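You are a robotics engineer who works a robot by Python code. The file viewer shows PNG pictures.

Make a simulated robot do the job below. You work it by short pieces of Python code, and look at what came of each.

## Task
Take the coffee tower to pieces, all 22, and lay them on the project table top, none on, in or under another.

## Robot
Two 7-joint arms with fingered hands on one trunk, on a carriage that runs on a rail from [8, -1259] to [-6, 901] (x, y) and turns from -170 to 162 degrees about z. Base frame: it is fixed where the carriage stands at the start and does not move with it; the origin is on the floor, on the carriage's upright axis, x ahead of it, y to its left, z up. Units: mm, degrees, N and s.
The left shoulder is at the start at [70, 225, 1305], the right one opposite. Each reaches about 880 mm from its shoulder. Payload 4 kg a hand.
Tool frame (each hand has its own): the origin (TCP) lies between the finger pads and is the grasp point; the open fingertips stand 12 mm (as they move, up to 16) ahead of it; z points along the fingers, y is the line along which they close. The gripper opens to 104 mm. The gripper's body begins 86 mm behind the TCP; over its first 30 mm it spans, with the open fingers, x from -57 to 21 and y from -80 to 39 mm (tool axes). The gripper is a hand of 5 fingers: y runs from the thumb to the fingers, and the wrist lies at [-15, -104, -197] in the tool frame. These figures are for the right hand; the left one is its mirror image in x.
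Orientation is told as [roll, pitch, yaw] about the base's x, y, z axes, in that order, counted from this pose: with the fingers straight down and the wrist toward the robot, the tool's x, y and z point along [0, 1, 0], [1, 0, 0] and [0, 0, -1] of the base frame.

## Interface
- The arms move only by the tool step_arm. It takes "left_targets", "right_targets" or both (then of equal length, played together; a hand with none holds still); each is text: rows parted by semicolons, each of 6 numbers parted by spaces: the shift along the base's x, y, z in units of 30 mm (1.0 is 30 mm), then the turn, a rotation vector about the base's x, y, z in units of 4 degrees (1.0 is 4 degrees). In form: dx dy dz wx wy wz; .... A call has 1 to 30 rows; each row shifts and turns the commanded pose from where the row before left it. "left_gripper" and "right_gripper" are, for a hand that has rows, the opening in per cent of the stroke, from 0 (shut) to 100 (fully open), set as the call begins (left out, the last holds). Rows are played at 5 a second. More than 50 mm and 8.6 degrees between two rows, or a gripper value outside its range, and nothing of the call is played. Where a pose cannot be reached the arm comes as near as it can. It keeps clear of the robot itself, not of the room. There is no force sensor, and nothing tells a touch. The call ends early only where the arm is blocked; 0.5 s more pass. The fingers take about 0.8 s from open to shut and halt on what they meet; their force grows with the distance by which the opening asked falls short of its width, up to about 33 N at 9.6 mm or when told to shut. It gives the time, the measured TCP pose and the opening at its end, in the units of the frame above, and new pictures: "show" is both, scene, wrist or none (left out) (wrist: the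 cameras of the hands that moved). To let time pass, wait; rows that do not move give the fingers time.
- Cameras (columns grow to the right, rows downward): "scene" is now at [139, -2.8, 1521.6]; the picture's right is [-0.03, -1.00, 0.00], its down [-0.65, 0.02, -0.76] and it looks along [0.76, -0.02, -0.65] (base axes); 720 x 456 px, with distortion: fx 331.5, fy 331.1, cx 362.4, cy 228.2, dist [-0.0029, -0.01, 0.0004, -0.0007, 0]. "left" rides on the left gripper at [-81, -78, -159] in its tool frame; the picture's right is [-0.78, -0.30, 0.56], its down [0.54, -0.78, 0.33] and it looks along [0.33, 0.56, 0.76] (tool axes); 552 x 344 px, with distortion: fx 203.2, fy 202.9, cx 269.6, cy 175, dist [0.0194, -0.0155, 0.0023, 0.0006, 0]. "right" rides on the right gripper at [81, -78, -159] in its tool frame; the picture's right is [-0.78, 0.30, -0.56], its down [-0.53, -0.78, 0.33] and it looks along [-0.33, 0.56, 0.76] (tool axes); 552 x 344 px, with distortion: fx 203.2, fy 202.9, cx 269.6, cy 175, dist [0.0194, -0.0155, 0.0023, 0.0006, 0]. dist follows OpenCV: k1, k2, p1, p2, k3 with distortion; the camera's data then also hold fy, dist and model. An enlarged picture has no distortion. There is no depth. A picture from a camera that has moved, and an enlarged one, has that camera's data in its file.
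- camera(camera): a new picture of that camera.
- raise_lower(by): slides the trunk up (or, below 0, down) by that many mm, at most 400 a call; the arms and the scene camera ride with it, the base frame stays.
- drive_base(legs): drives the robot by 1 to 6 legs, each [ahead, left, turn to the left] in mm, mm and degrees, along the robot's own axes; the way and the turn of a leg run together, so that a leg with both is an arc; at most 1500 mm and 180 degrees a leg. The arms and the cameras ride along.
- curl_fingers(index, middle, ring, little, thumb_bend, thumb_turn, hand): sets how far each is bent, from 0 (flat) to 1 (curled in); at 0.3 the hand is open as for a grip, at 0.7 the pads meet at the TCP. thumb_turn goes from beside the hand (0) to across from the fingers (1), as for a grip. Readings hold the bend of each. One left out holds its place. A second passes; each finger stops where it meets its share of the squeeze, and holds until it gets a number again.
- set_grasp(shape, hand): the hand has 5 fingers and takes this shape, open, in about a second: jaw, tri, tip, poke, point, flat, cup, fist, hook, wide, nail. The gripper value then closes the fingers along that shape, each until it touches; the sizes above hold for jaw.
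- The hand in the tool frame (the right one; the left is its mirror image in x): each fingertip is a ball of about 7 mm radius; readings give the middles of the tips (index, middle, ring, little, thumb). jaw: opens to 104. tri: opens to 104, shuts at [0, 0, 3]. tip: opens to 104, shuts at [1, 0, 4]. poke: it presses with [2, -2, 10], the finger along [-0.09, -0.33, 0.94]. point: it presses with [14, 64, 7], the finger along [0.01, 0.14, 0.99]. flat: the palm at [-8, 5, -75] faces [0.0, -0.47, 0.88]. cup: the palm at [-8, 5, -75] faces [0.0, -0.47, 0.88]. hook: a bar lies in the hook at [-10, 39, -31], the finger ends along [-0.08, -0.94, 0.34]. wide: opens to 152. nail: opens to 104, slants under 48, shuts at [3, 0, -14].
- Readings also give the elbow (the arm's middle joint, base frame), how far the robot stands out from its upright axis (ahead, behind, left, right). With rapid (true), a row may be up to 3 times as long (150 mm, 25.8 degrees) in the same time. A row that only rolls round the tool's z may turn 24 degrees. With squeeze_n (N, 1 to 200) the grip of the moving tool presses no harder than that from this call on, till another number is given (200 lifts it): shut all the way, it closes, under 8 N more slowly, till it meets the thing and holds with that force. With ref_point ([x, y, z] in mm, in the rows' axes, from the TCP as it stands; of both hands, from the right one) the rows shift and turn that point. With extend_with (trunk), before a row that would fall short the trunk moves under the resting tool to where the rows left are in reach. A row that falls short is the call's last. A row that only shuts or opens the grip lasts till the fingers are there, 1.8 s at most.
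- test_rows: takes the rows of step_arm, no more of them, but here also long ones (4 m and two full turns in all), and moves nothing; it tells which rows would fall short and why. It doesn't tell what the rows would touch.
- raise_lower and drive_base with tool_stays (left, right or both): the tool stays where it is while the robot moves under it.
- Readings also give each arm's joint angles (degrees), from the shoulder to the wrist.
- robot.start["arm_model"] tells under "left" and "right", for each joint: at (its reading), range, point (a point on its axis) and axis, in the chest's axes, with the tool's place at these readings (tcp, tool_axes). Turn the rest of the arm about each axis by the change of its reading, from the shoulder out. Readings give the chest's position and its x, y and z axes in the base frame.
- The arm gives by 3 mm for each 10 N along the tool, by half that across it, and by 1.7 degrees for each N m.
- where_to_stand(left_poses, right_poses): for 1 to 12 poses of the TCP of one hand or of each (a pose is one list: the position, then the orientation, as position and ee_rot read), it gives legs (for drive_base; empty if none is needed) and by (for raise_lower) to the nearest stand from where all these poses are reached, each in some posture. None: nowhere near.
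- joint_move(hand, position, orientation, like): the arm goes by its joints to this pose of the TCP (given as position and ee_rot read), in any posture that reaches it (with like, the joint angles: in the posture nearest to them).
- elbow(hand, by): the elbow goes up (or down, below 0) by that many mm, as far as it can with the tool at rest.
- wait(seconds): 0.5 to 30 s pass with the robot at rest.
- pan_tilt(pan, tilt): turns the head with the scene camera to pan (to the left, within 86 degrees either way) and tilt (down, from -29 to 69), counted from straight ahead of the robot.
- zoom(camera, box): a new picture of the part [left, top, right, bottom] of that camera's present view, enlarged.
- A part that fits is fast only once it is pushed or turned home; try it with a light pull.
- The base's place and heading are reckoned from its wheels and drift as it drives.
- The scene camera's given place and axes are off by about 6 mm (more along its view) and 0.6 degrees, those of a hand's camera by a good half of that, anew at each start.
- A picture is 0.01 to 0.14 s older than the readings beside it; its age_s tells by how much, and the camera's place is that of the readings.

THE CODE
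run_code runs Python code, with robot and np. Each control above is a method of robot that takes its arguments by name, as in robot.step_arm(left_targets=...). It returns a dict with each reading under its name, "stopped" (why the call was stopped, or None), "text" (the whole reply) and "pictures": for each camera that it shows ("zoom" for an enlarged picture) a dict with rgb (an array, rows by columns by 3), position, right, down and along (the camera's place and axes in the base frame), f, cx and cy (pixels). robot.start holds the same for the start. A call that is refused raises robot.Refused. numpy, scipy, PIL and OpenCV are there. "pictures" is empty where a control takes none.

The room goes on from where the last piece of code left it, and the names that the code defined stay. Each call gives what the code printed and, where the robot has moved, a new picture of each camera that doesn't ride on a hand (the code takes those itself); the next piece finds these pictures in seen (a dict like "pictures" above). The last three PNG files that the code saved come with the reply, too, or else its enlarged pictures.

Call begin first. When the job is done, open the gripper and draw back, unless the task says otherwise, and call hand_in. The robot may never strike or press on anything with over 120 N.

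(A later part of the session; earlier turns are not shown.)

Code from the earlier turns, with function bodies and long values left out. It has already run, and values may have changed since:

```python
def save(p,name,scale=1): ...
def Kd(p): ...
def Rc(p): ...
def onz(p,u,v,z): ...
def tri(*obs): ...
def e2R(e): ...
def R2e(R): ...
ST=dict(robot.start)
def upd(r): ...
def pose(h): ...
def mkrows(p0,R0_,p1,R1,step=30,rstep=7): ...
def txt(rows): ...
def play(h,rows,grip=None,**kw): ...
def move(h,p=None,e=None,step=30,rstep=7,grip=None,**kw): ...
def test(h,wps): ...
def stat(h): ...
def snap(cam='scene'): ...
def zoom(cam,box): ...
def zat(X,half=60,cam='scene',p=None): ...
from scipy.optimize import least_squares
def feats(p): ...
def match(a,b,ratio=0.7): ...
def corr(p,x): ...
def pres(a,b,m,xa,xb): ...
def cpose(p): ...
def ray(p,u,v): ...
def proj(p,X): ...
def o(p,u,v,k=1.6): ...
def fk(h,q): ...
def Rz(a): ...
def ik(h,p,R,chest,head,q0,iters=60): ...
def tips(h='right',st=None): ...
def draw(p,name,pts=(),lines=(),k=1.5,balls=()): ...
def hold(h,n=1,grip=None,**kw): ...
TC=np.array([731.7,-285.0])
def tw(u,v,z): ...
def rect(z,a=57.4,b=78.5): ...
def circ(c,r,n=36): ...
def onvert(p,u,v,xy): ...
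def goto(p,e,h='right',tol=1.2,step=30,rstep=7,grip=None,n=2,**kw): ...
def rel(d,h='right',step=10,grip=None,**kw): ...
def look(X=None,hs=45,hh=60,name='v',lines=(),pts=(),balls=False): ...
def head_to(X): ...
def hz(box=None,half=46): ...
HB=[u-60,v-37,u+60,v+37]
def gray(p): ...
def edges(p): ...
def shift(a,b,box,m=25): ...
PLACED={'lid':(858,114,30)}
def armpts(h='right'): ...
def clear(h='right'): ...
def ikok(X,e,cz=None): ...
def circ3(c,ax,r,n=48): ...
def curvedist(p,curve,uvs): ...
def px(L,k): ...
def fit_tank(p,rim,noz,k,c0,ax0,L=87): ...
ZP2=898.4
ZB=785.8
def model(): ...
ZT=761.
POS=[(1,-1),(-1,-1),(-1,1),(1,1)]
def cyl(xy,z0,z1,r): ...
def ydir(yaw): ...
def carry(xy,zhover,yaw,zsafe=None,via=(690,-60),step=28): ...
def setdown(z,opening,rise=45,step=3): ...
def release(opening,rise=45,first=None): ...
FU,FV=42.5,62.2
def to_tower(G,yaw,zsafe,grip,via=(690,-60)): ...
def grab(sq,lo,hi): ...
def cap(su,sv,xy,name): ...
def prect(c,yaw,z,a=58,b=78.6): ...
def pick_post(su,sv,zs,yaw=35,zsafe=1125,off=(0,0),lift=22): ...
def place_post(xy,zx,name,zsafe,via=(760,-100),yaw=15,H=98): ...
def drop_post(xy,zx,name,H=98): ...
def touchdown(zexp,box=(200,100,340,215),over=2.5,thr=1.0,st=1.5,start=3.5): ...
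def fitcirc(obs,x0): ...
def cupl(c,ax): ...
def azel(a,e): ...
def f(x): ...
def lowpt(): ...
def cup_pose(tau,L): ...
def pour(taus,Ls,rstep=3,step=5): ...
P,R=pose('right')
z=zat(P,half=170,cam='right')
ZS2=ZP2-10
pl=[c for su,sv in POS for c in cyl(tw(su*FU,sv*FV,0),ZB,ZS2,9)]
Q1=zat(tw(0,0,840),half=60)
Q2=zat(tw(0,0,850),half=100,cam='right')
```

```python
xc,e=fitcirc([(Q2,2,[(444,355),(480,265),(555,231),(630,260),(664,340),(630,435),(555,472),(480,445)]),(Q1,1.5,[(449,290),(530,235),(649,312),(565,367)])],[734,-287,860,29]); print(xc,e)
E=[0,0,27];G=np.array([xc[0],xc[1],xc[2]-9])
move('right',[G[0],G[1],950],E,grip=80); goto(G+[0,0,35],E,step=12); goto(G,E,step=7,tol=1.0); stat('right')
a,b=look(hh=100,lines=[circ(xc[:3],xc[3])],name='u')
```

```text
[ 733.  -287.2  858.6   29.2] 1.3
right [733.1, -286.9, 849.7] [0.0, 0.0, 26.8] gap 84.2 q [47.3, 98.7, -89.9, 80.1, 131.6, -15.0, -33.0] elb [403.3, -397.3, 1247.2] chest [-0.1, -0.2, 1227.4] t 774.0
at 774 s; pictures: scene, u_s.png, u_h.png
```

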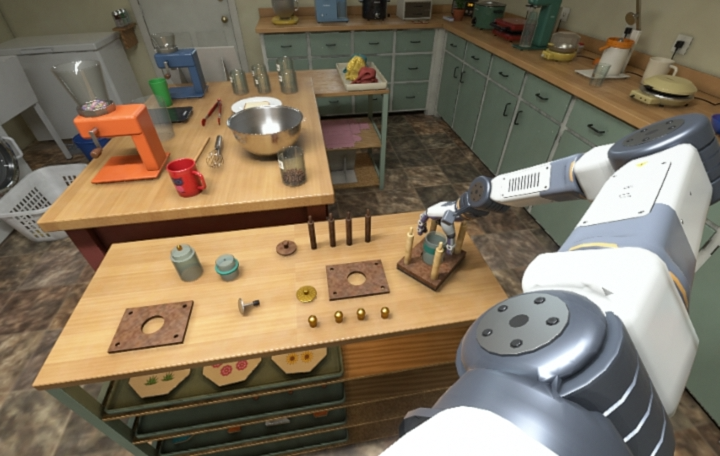

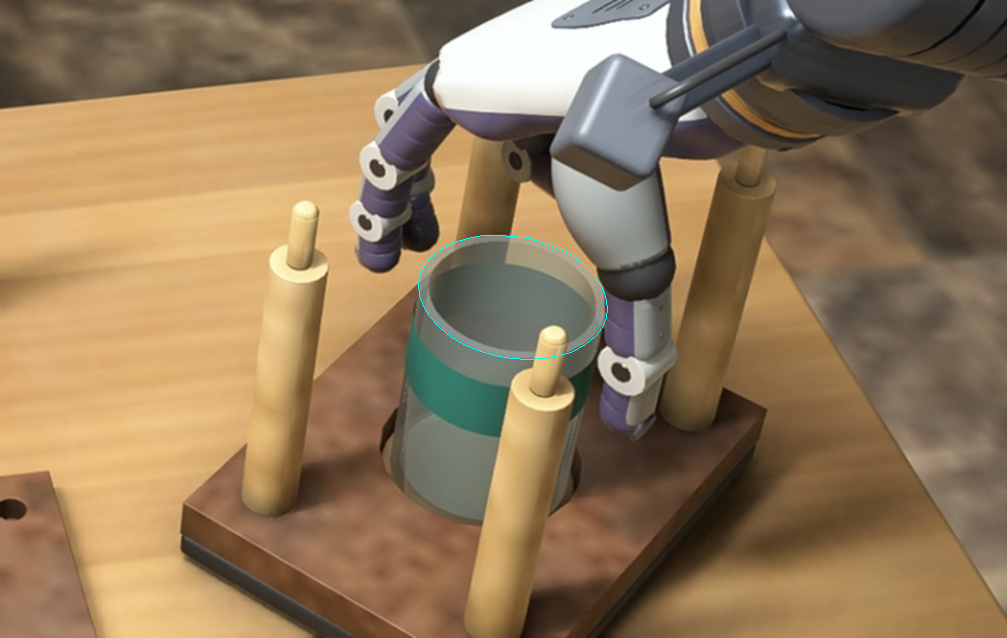

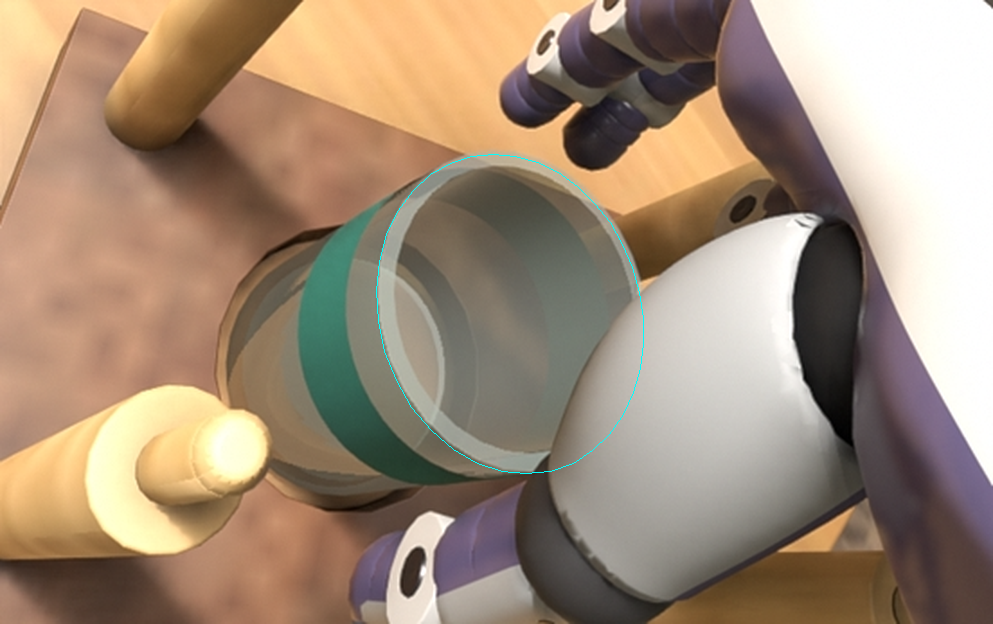

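```python
hold('right',1,grip=67); grab(18,44,58); Pg,Rg=pose('right')
rel([0,0,20],step=3); rel([0,0,50],step=10)
z=zat(pose('right')[0]-[0,0,60],half=100,cam='right'); save(z,'a.png',1.6)
rel([0,0,95],step=15); stat('right')
Q3=zat(tw(0,0,ZB),half=60); save(Q3,'b.png',1.5)
Q4=zat(pose('right')[0]-[0,0,50],half=60); save(Q4,'c.png',1.3)
```

```text
grab [733.2, -286.9, 849.7] 47.7 [[9.2, 30.9, 4.4], [-9.5, 30.1, 4.2], [-0.1, -35.2, 2.6]]
right [733.5, -287.8, 1014.7] [0.0, 0.0, 26.8] gap 47.1 q [43.9, 113.0, -67.4, 88.7, 118.6, -34.1, -16.9] elb [350.7, -416.3, 1314.7] chest [-0.2, -0.2, 1227.4] t 782.8
at 783 s; pictures: scene, a.png, b.png, c.png
```

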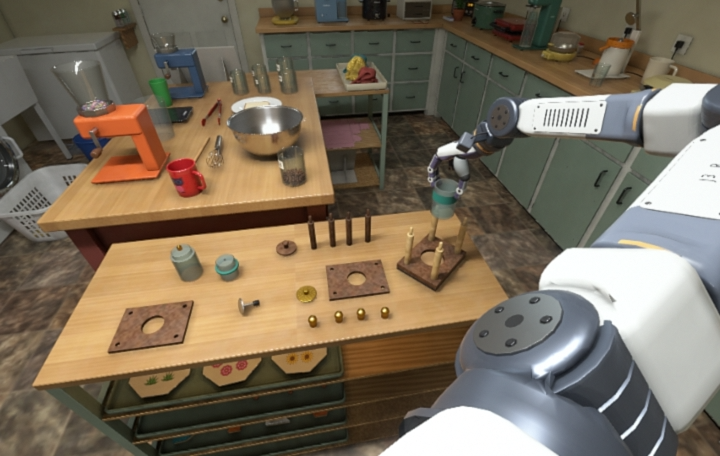

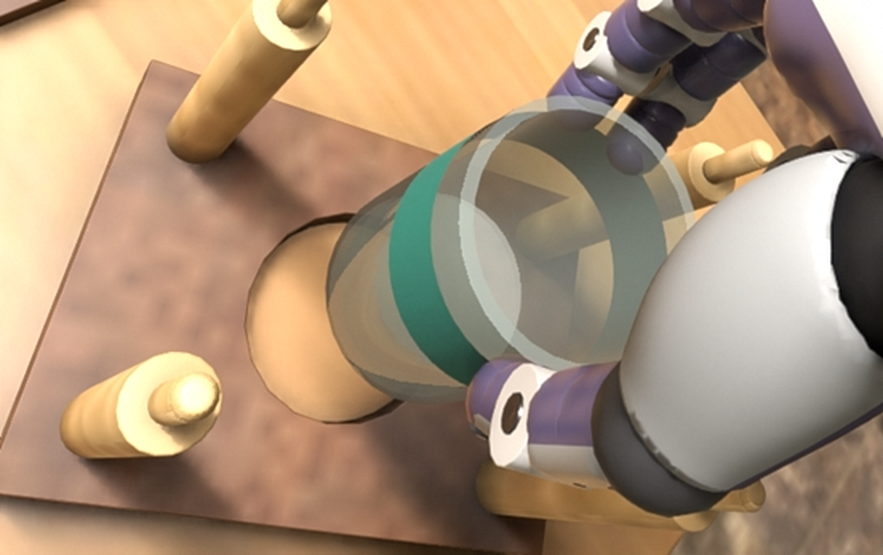

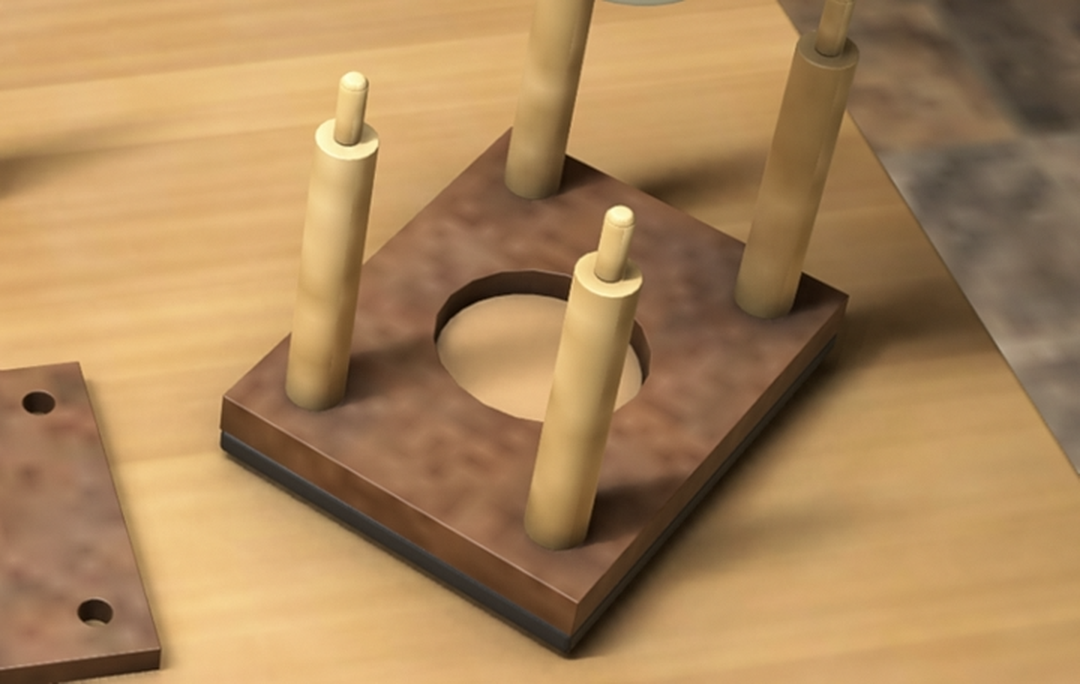

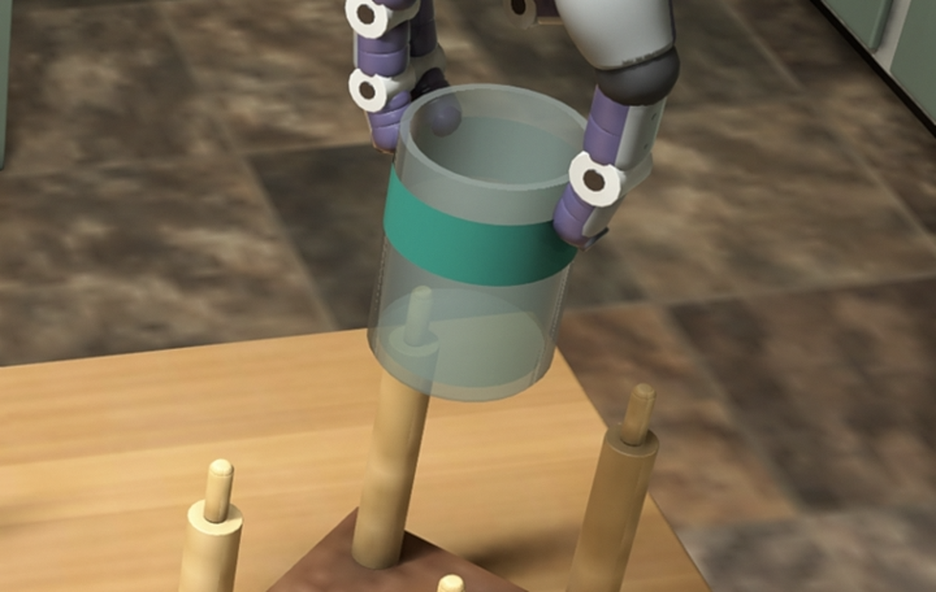

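```python
def fitz(p,k,L,xy,r,z0):
    s=least_squares(lambda x:curvedist(p,np.array(circ([xy[0],xy[1],x[0]],r,120)),px(L,k)),[z0]); return s.x[0],np.abs(s.fun).max()
P=pose('right')[0]
print('rim',fitz(Q4,1.3,[(490,84),(500,190)],P-[1,0,0],29.2,1022),'bottom',fitz(Q4,1.3,[(470,401),(420,391),(520,390)],P-[1,0,0],29.2,942))
print('recess top',fitz(Q3,1.5,[(530,270),(433,333),(520,420)],TC,32,786),'floor',fitz(Q3,1.5,[(525,294),(470,305)],TC,32,778))
print(test('right',[([890,-230,1015],[0,0,0]),([890,-230,830],[0,0,0])]))
```

```text
rim (np.float64(1023.480495906717), np.float64(0.13487625337978568)) bottom (np.float64(946.2567620103881), np.float64(0.8762392911530118))
recess top (np.float64(786.3237835202473), np.float64(2.5300147084926237)) floor (np.float64(777.2946517986727), np.float64(0.15424740750802338))
every row is in reach
right fingertips at the last pose, as now bent (base frame): [[922.0, -221.0, 826.0], [921.0, -239.0, 826.0], [887.0, -255.0, 896.0], [885.0, -267.0, 900.0], [857.0, -230.0, 827.0]]
at 783 s; pictures: scene
```

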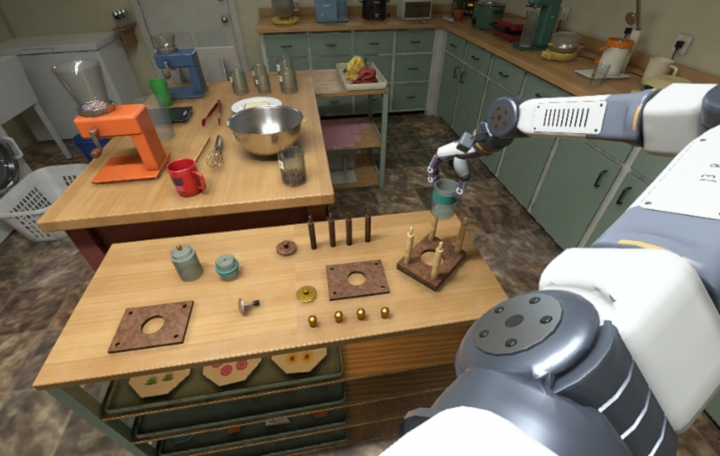

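```python
move('right',[890,-228,1015],[0,0,0],step=15,rstep=4); goto([890,-228,850],[0,0,0],step=14); print(clear()); stat('right')
touchdown(832,box=(100,40,300,300),over=6,thr=1.0)
hold('right',3,grip=58); hold('right',2,grip=78); rel([0,0,50],step=8); rel([0,0,90],step=20); PLACED['carafe']=(890,-228,30)
z=zat([890,-228,800],half=60); save(z,'a.png',1.2)
move('right',[790,-300,965],[0,0,0],grip=60); hold('right',2); stat('right')
Q5=zat(tw(0,0,ZB),half=46,cam='right'); save(Q5,'b.png',2)
move('right',[740,-250,960],[0,0,40]); hold('right',2)
Q6=zat(tw(0,0,ZB),half=46,cam='right'); save(Q6,'c.png',2)
```

```text
(138, 287)
right [890.6, -228.0, 849.9] [0.1, 0.2, -0.2] gap 47.0 q [35.6, 64.8, -33.0, 44.8, 62.0, -43.5, 16.6] elb [478.2, -284.2, 1112.3] chest [-0.1, -1.2, 1228.9] t 789.8
touch [(834.0, 834.6, 0.0), (832.5, 831.5, 0.1), (831.0, 831.1, 0.3), (829.5, 830.0, 0.9), (828.0, 829.8, 0.9), (826.5, 829.7, 1.2)]
right [790.3, -297.3, 967.7] [0.0, -0.1, 0.4] gap 62.0 q [19.9, 105.1, -51.3, 81.9, 88.0, -29.0, 34.4] elb [404.4, -385.0, 1302.1] chest [-2.0, -0.5, 1230.5] t 801.8
at 804 s; pictures: scene, a.png, b.png, c.png
```

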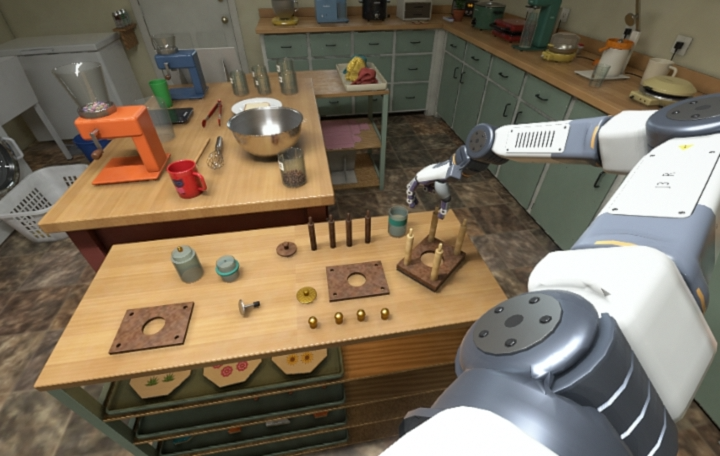

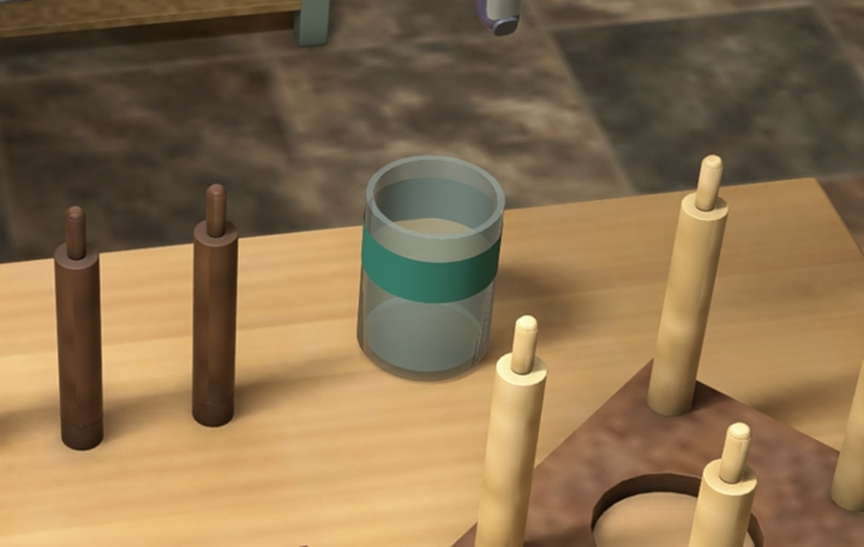

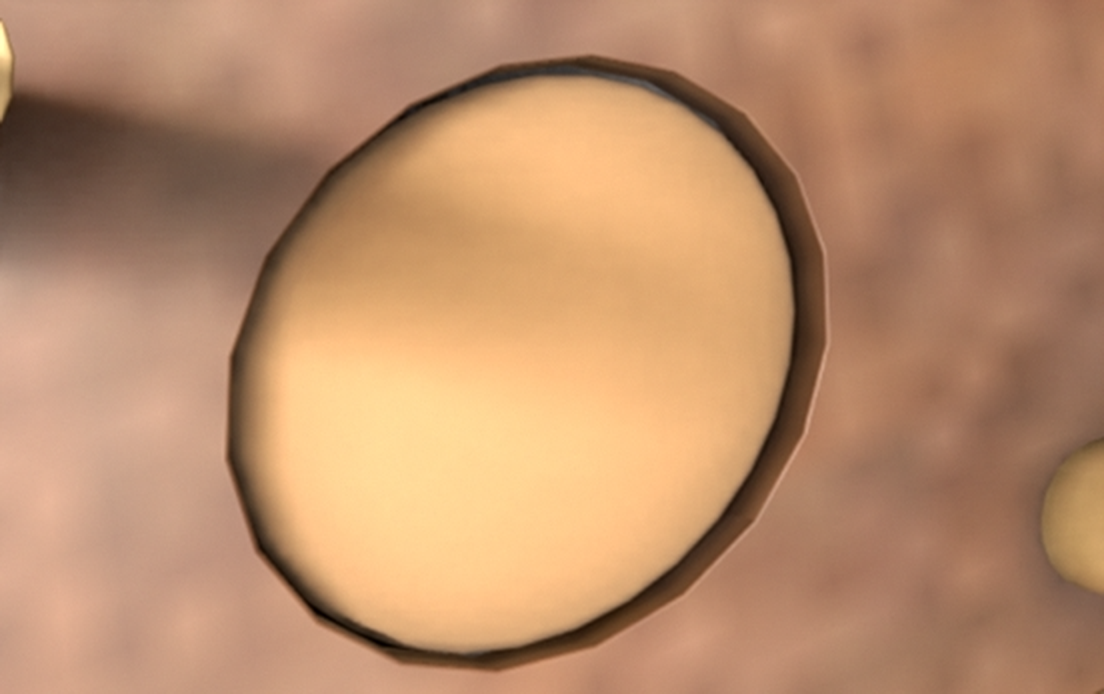

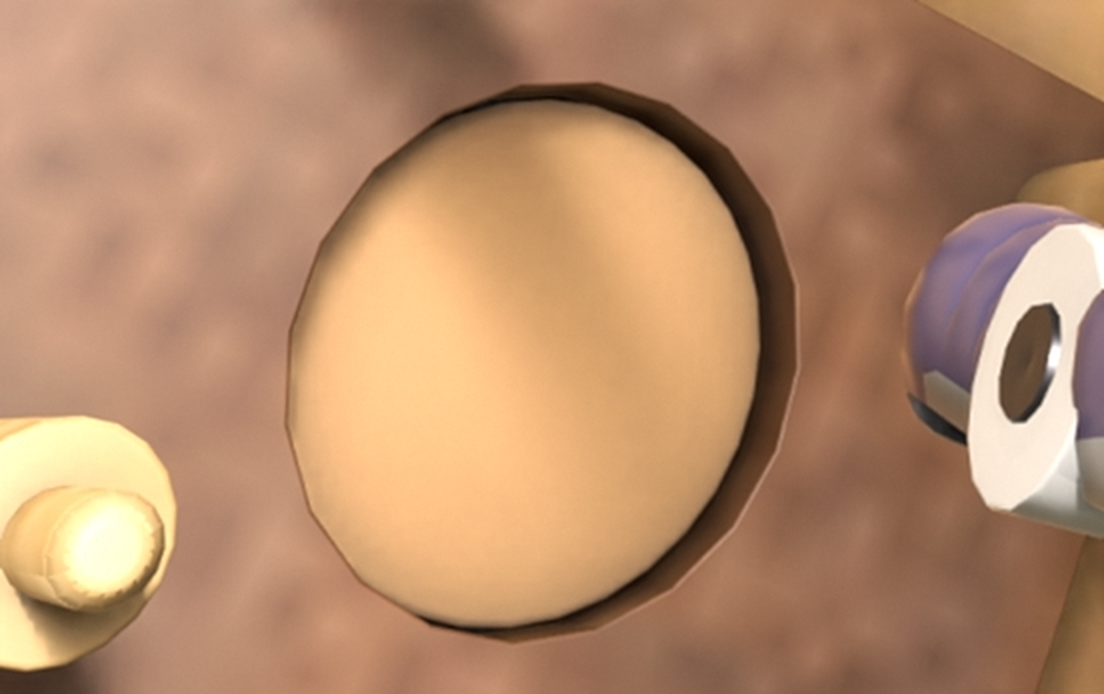

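```python
upd(robot.set_grasp(shape='tip',hand='right'))
EP=[50,0,-30]
def post_G(su,sv):
    R=e2R(EP);C=tw(su*FU,sv*FV,838);return C-4*R[:,2],R
G,R=post_G(-1,1)
print(test('right',[(G-60*R[:,2]+[0,0,110],EP),(G-60*R[:,2],EP),(G,EP),(G+[0,0,170],EP),([740,-50,1010],[10,0,30]),([790,175,900],[-40,0,90]),([790,175,772],[-40,0,90])]))
move('right',[740,-330,1000],[10,0,10],grip=40)
move('right',G-60*R[:,2]+[0,0,110],EP); stat('right'); print(clear())
move('right',G-60*R[:,2],EP,step=15); goto(G-25*R[:,2],EP,step=12); stat('right'); print(clear())
X=tw(-FU,FV,0)
a,b=look(X=G,hh=90,lines=cyl(X,ZB,ZS2,9),name='u',pts=[G+4*R[:,2]])
```

```text
every row is in reach
right fingertips at the last pose, as now bent (base frame): [[790.0, 235.0, 770.0], [767.0, 173.0, 812.0], [773.0, 170.0, 830.0], [777.0, 169.0, 842.0], [790.0, 118.0, 770.0]]
right [715.7, -403.8, 987.1] [49.9, 0.7, -30.3] gap 41.2 q [93.9, 126.1, -112.8, 83.4, 139.0, -19.3, 7.1] elb [244.1, -461.6, 1213.2] chest [-1.1, 0.1, 1232.9] t 808.5
(290, 343)
right [727.3, -381.4, 856.5] [49.8, 0.0, -30.1] gap 41.2 q [126.7, 127.7, -138.7, 71.4, 133.8, -18.1, -5.2] elb [267.8, -433.2, 1102.1] chest [-1.0, 0.1, 1232.6] t 812.9
(201, 211)
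at 813 s; pictures: scene, u_s.png, u_h.png
```

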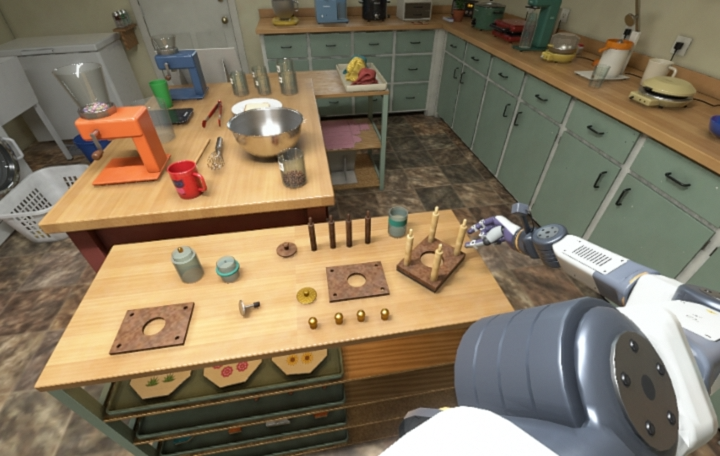

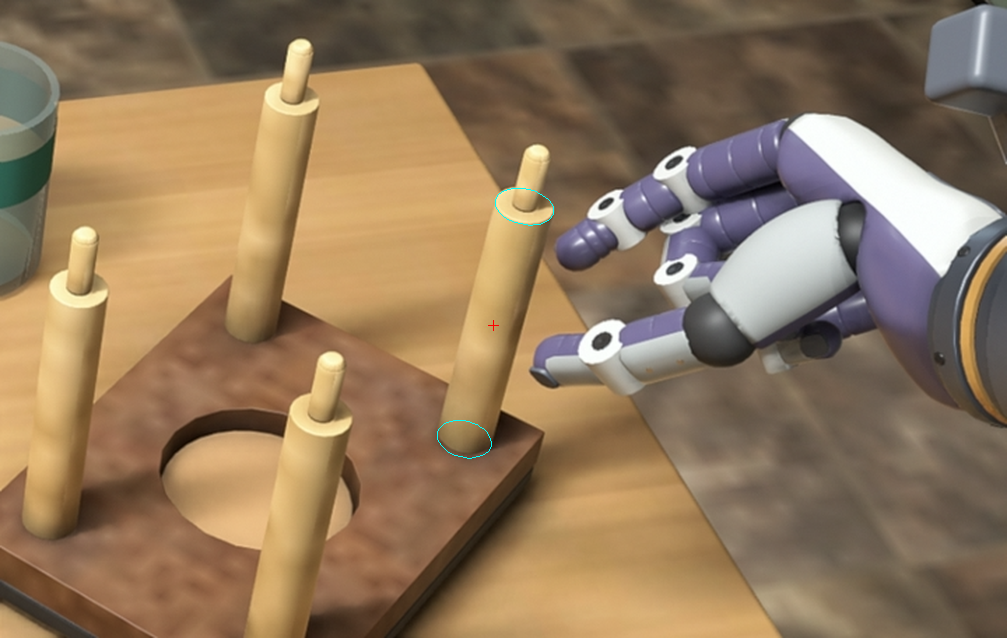

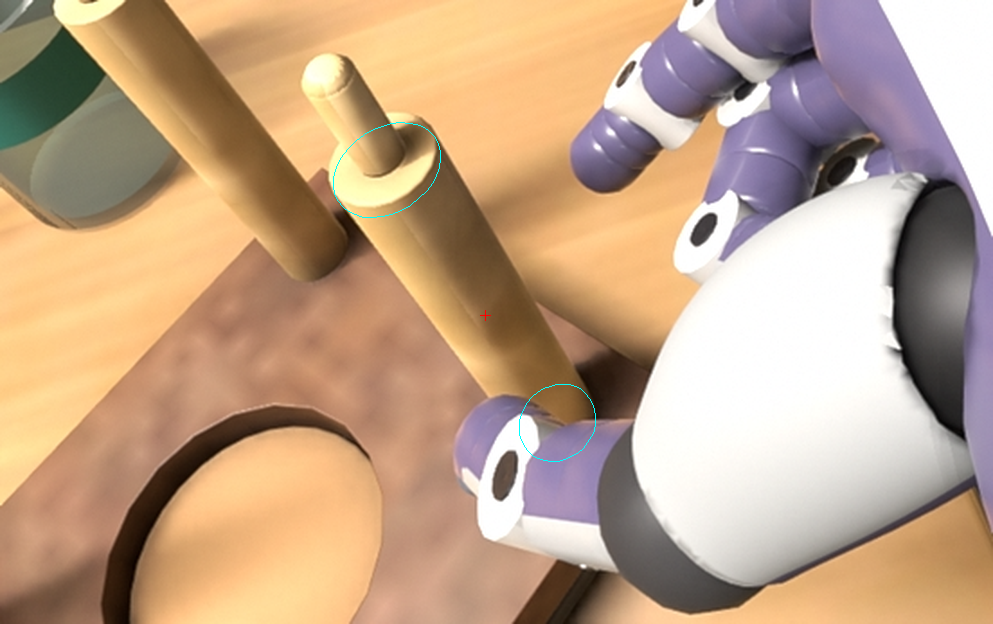

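```python
goto(G,EP,step=7,tol=0.9); grab(12,9,19)
z=zat(G,half=70,cam='right'); save(z,'a.png',1.4)
rel([0,0,10],step=2); stat('right')
z=zat(X+[0,0,815],half=60); save(z,'b.png',1.4)
rel([0,0,18],step=2.5); stat('right')
z=zat(X+[0,0,835],half=60); save(z,'c.png',1.4); LP=z
```

```text
grab [738.0, -364.8, 841.1] 11.3 [[0.9, 10.1, 3.9], [-8.9, -2.9, -58.3], [0.4, -17.4, 3.0]]
right [739.5, -363.7, 851.4] [50.1, 0.3, -30.2] gap 11.3 q [128.7, 126.2, -141.8, 71.6, 133.2, -15.8, -3.4] elb [277.2, -431.4, 1100.8] chest [-0.9, 0.1, 1232.5] t 819.5
right [740.1, -365.1, 870.1] [50.1, 0.2, -30.2] gap 11.3 q [124.2, 124.9, -139.1, 73.9, 133.4, -14.9, -0.5] elb [273.4, -435.3, 1118.2] chest [-1.0, 0.1, 1232.5] t 821.4
at 821 s; pictures: scene, a.png, b.png, c.png
```

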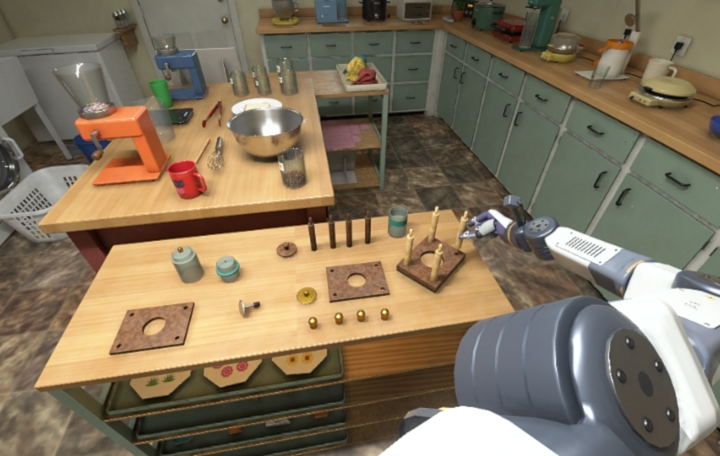

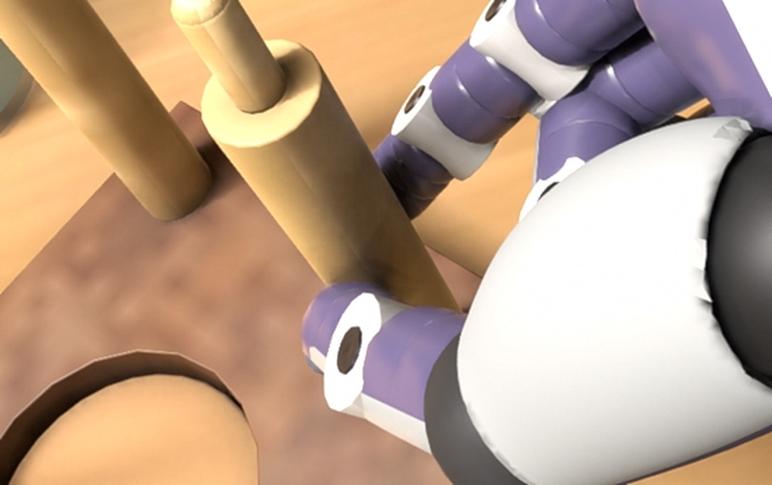

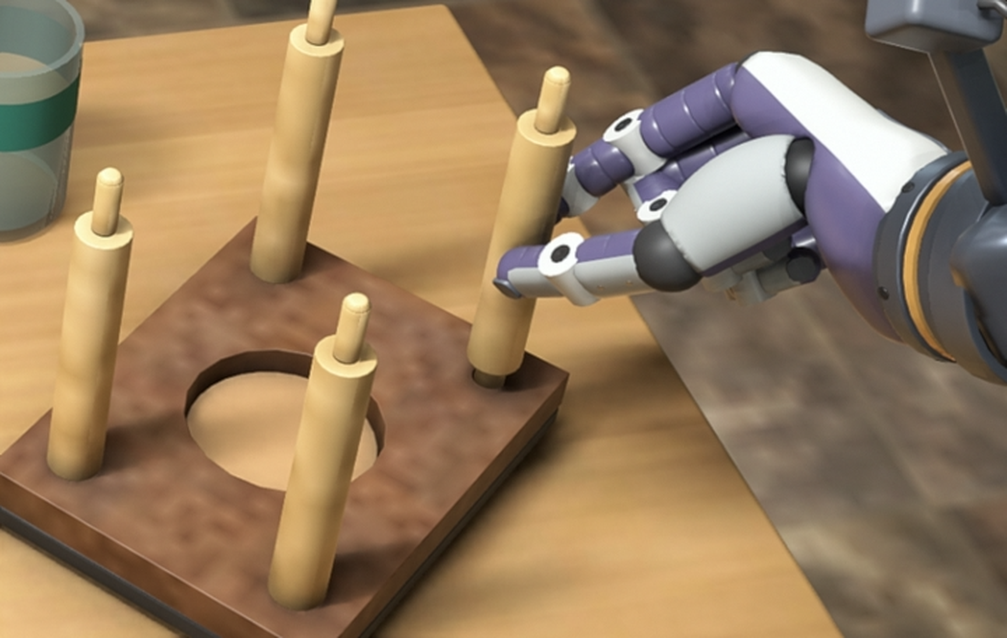

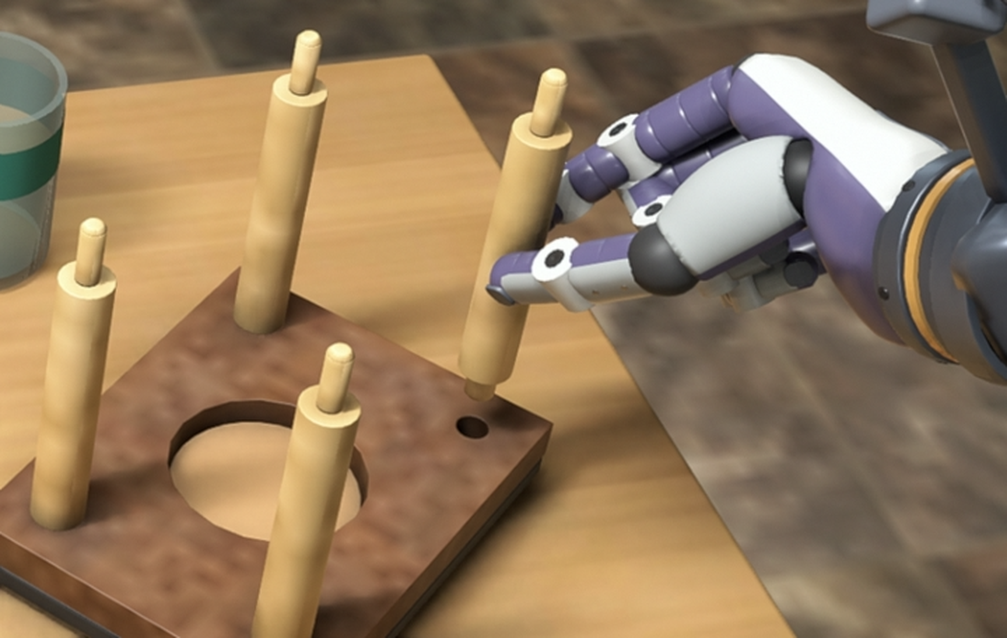

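```python
EL=[-40,0,90]
def carry_post(xy,zh=795):
    P,R=pose('right'); move('right',[P[0],P[1],1015],None,step=15)
    move('right',[730,-60,1015],[10,0,30],step=20,rstep=6); c1=clear()
    move('right',[xy[0]-15,xy[1],940],EL,step=20,rstep=6); c2=clear()
    goto([xy[0],xy[1],zh],EL,step=14); stat('right'); print(c1,c2,clear())
upd(robot.pan_tilt(pan=-35,tilt=42))
carry_post((787,172))
P,R=pose('right'); c=P+R@np.array([0.5,-3,4]); ax=np.array([-1.,0,0])
def postl(c,ax): return [circ3(c+50.4*ax,ax,9),circ3(c-52*ax,ax,9),np.array([c+71*ax,c-64*ax])]
a,b=look(hh=130,hs=70,lines=postl(c,ax),name='u')
```

```text
right [786.9, 171.2, 795.6] [-40.1, -0.1, 90.0] gap 10.5 q [52.3, 47.1, -74.9, 65.3, 45.9, -17.4, -23.4] elb [503.4, -174.3, 1082.2] chest [-0.2, -0.1, 1229.8] t 834.4
(301, 443) (265, 342) (221, 195)
at 834 s; pictures: scene, u_s.png, u_h.png
```

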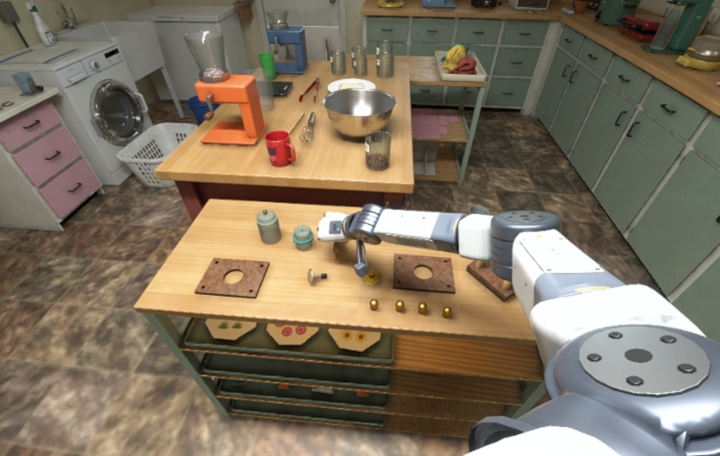

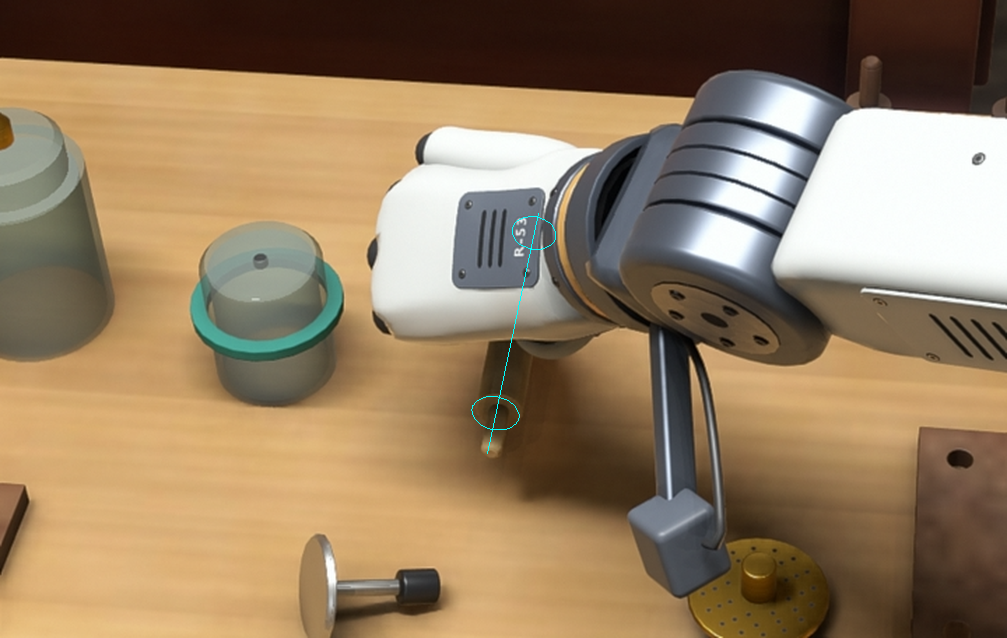

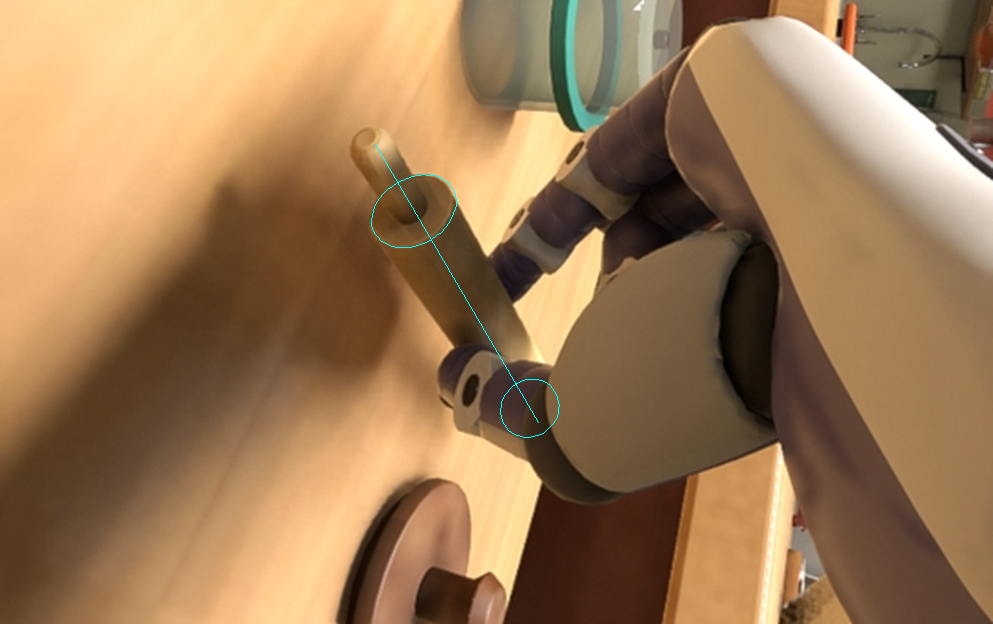

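```python
def lay_post(name):
    touchdown(772.5,box=(90,0,260,170),over=2.5,thr=0.9)
    hold('right',4,grip=22); upd(robot.wait(seconds=1)); hold('right',2,grip=30); upd(robot.wait(seconds=1))
    z1=zoom('right',HB); upd(robot.wait(seconds=1.5)); z2=zoom('right',HB); print('roll',shift(z1,z2,(90,0,260,170)))
    save(z2,name+'_r.png',1.3)
    rel([0,0,40],step=8); rel([0,0,90],step=20)
lay_post('lo1')
move('right',[700,20,960],[0,0,30],rstep=7); hold('right',2); stat('right')
LA=zat([780,170,770],half=70); save(LA,'a.png',1.5)
```

```text
touch [(774.5, 775.1, 0.2), (773.0, 774.7, 3.0)]
roll (array([ 0.1, -0.1], dtype=float32), 0.9898547530174255)
right [703.7, 16.2, 960.6] [-0.3, -0.1, 30.0] gap 30.3 q [51.6, 78.8, -58.3, 105.2, 57.0, -57.1, 43.5] elb [467.9, -327.6, 1182.7] chest [0.9, -1.0, 1227.3] t 849.4
at 849 s; pictures: scene, lo1_r.png, a.png
```

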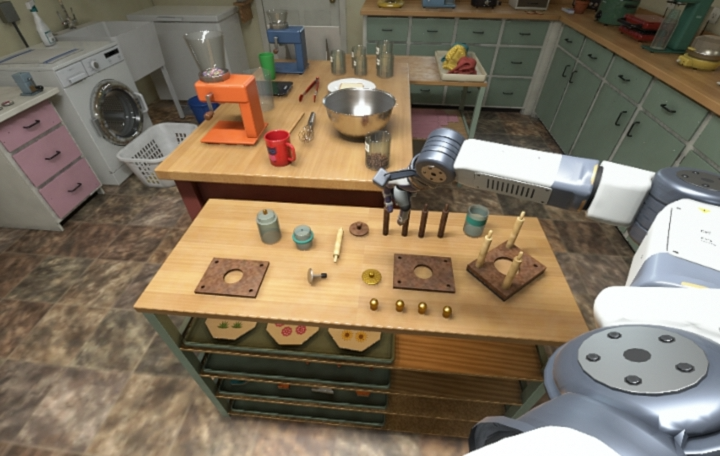

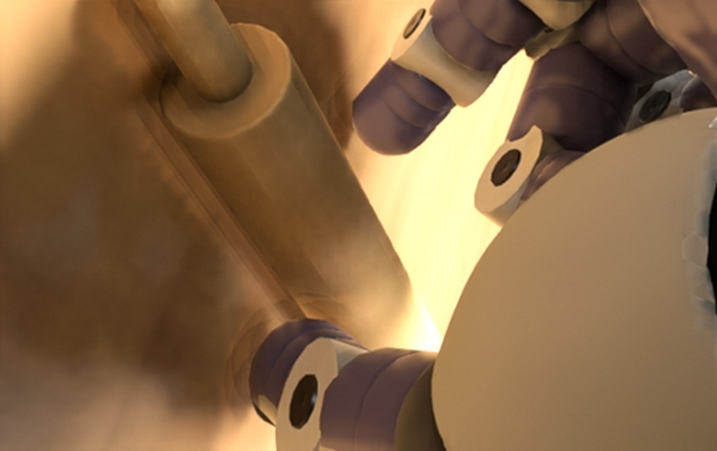

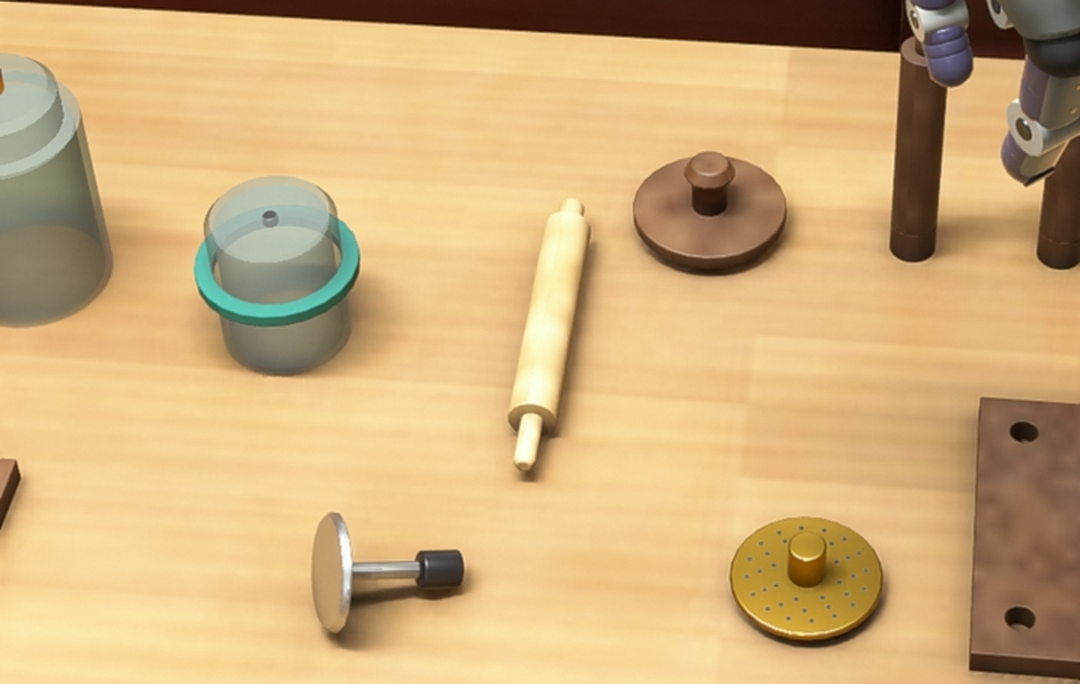

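```python
PLACED['lo1']=(785,171,9)
kt=onz(LA,*o(LA,807,543,1.5)[1:],ZT+7+15-0.5); print(kt)
G=np.array([kt[0],kt[1],ZT+7+14]); E=[0,0,30]
move('right',G+[0,0,50],E,grip=27); goto(G+[0,0,18],E,step=12); goto(G,E,step=6,tol=0.9); stat('right')
z=zat(G,half=50,cam='right'); draw(z,'a.png',k=1.5,pts=[kt,G],lines=[circ([kt[0],kt[1],ZT+7],25.8)])
```

```text
[683.1  64.3 782.5]
right [683.1, 63.6, 782.3] [0.1, -0.4, 30.2] gap 24.8 q [38.9, 62.6, -65.4, 92.2, 32.9, -44.0, 58.8] elb [476.2, -274.6, 1098.9] chest [-0.6, -0.7, 1228.7] t 854.3
at 854 s; pictures: scene, a.png
```

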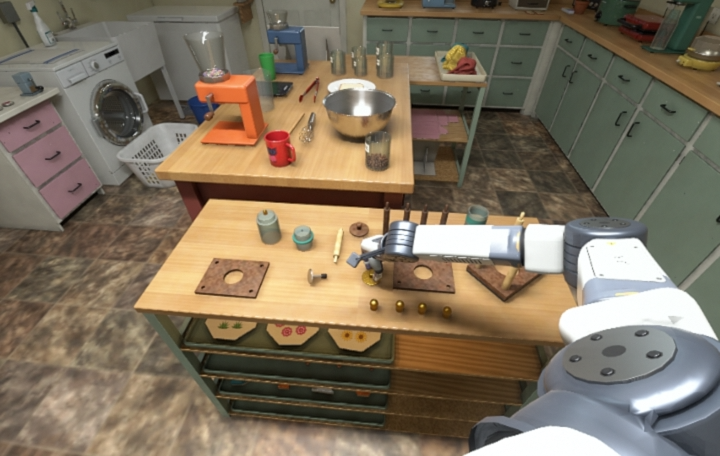

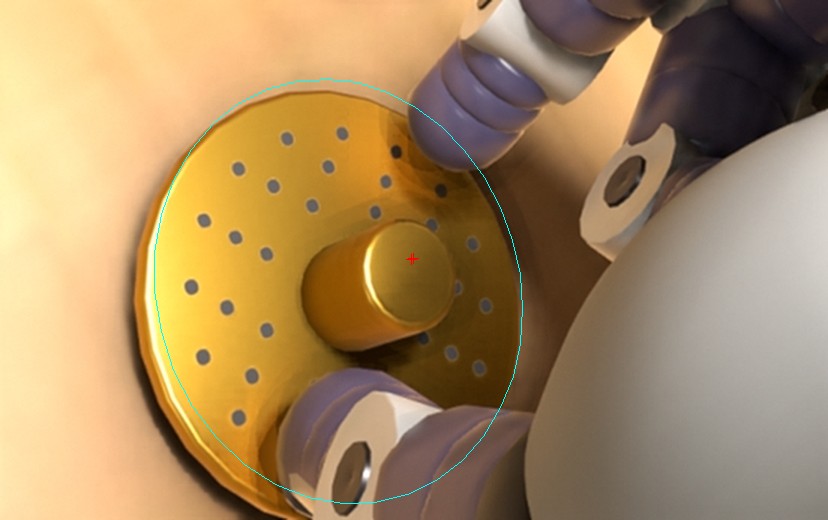

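```python
rel(-2*ydir(30)+[0,0,-1.2]); grab(8,4,14); zg=ST['right_position'][2]
rel([0,0,12],step=4); rel([0,0,45],step=15)
move('right',[600,133,838],[0,0,30],step=15); goto([600,133,zg+16],[0,0,30],step=12)
touchdown(zg,box=(180,30,330,260),over=3,thr=1.0); release(28,rise=50,first=20); PLACED['sieve']=(600,133,26)
z=zat([600,133,770],half=60,cam='right'); save(z,'a.png',1.2)
def fetch_low(su,sv,name):
    G,R=post_G(su,sv); P,_=pose('right')
    move('right',[P[0],P[1],max(P[2],960)],None,step=25)
    move('right',[720,-100,1010],[10,0,10],grip=40)
    move('right',G-60*R[:,2]+[0,0,120],EP); c1=clear()
    move('right',G-60*R[:,2],EP,step=15); goto(G-25*R[:,2],EP,step=12); goto(G,EP,step=7,tol=0.9); print(c1,clear())
    X=tw(su*FU,sv*FV,0)
    z=zat(G,half=80,cam='right'); draw(z,name+'_g.png',lines=cyl(X,ZB,ZS2,9),k=1.4)
upd(robot.pan_tilt(pan=-45,tilt=42))
fetch_low(-1,-1,'lo2')
```

```text
grab [681.0, 62.9, 781.1] 5.8 [[0.4, 10.2, 5.3], [-8.1, -3.9, -56.6], [0.0, -13.0, 3.1]]
touch [(783.1, 784.3, 4.0)]
(301, 355) (181, 194)
at 882 s; pictures: scene, a.png, lo2_g.png
```

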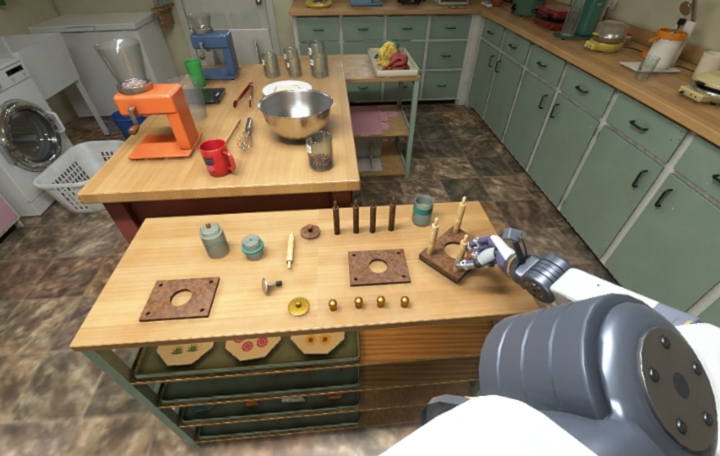

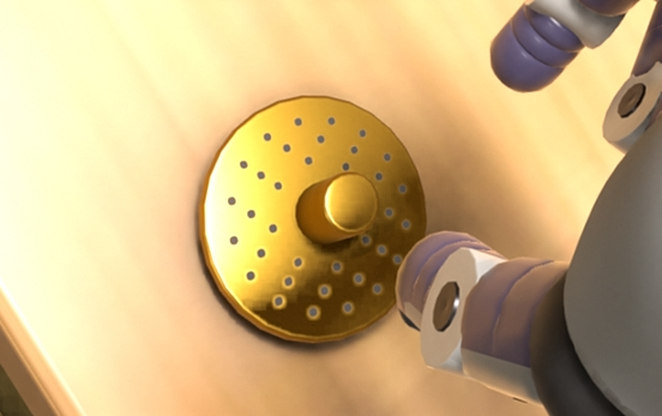

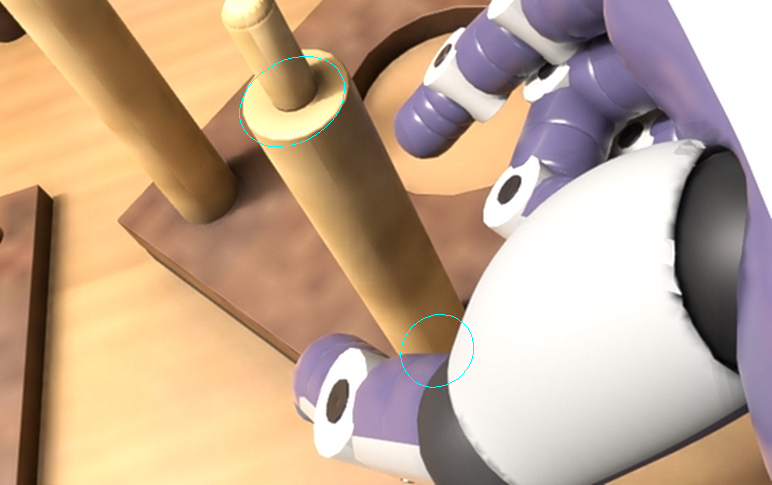

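```python
def pull_low(xy,name):
    grab(12,9,19); rel([0,0,24],step=2.5)
    carry_post(xy)
    assert ST['right_finger_gap']>8
    P,R=pose('right'); c=P+R@np.array([0.5,-2,4])
    z=zat(P,half=130,cam='right'); draw(z,name+'_h.png',lines=postl(c,np.array([-1.,0,0])),k=1.5)
pull_low((745,124),'lo2')
```

```text
grab [659.5, -269.1, 839.4] 11.4 [[2.1, 10.1, 4.3], [-8.0, -3.2, -57.7], [-0.1, -17.0, 2.9]]
right [745.5, 123.5, 795.4] [-39.9, -0.3, 89.8] gap 11.6 q [45.8, 57.1, -72.8, 80.9, 29.3, -19.2, -5.7] elb [490.4, -233.5, 1091.2] chest [0.7, 0.3, 1227.6] t 898.8
(304, 446) (266, 343) (201, 196)
at 899 s; pictures: scene, lo2_h.png
```

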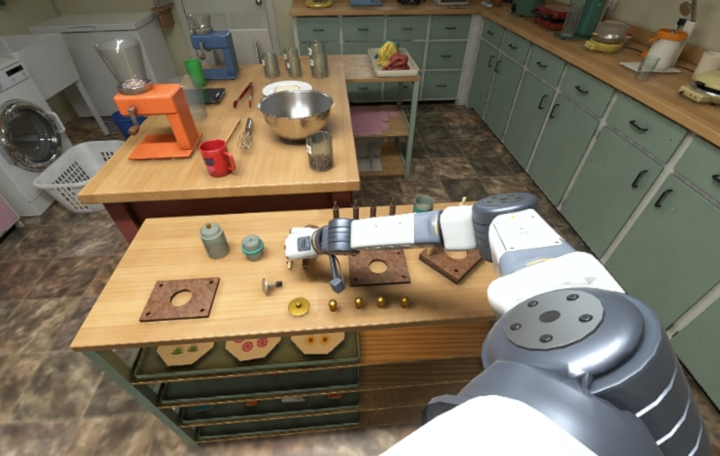

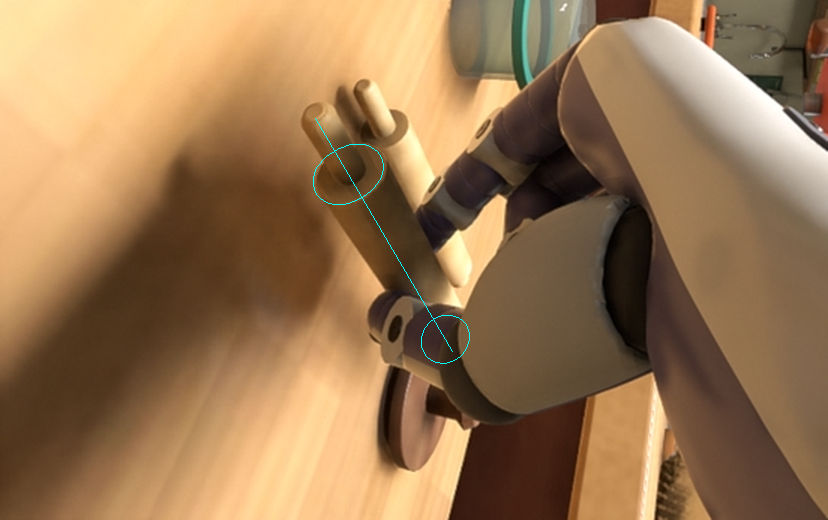

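```python
rel([0,-6,0]); lay_post('lo2'); PLACED['lo2']=(745,117,9)
move('right',[720,60,960],[0,0,40])
fetch_low(1,-1,'lo3')
```

```text
touch [(774.5, 776.0, 0.0), (773.0, 775.2, 0.1), (771.5, 773.6, 0.5), (770.0, 772.3, 1.7)]
roll (array([ 0.1, -0.3], dtype=float32), 0.9798760414123535)
(240, 352) (102, 194)
at 924 s; pictures: scene, lo2_r.png, lo3_g.png
```

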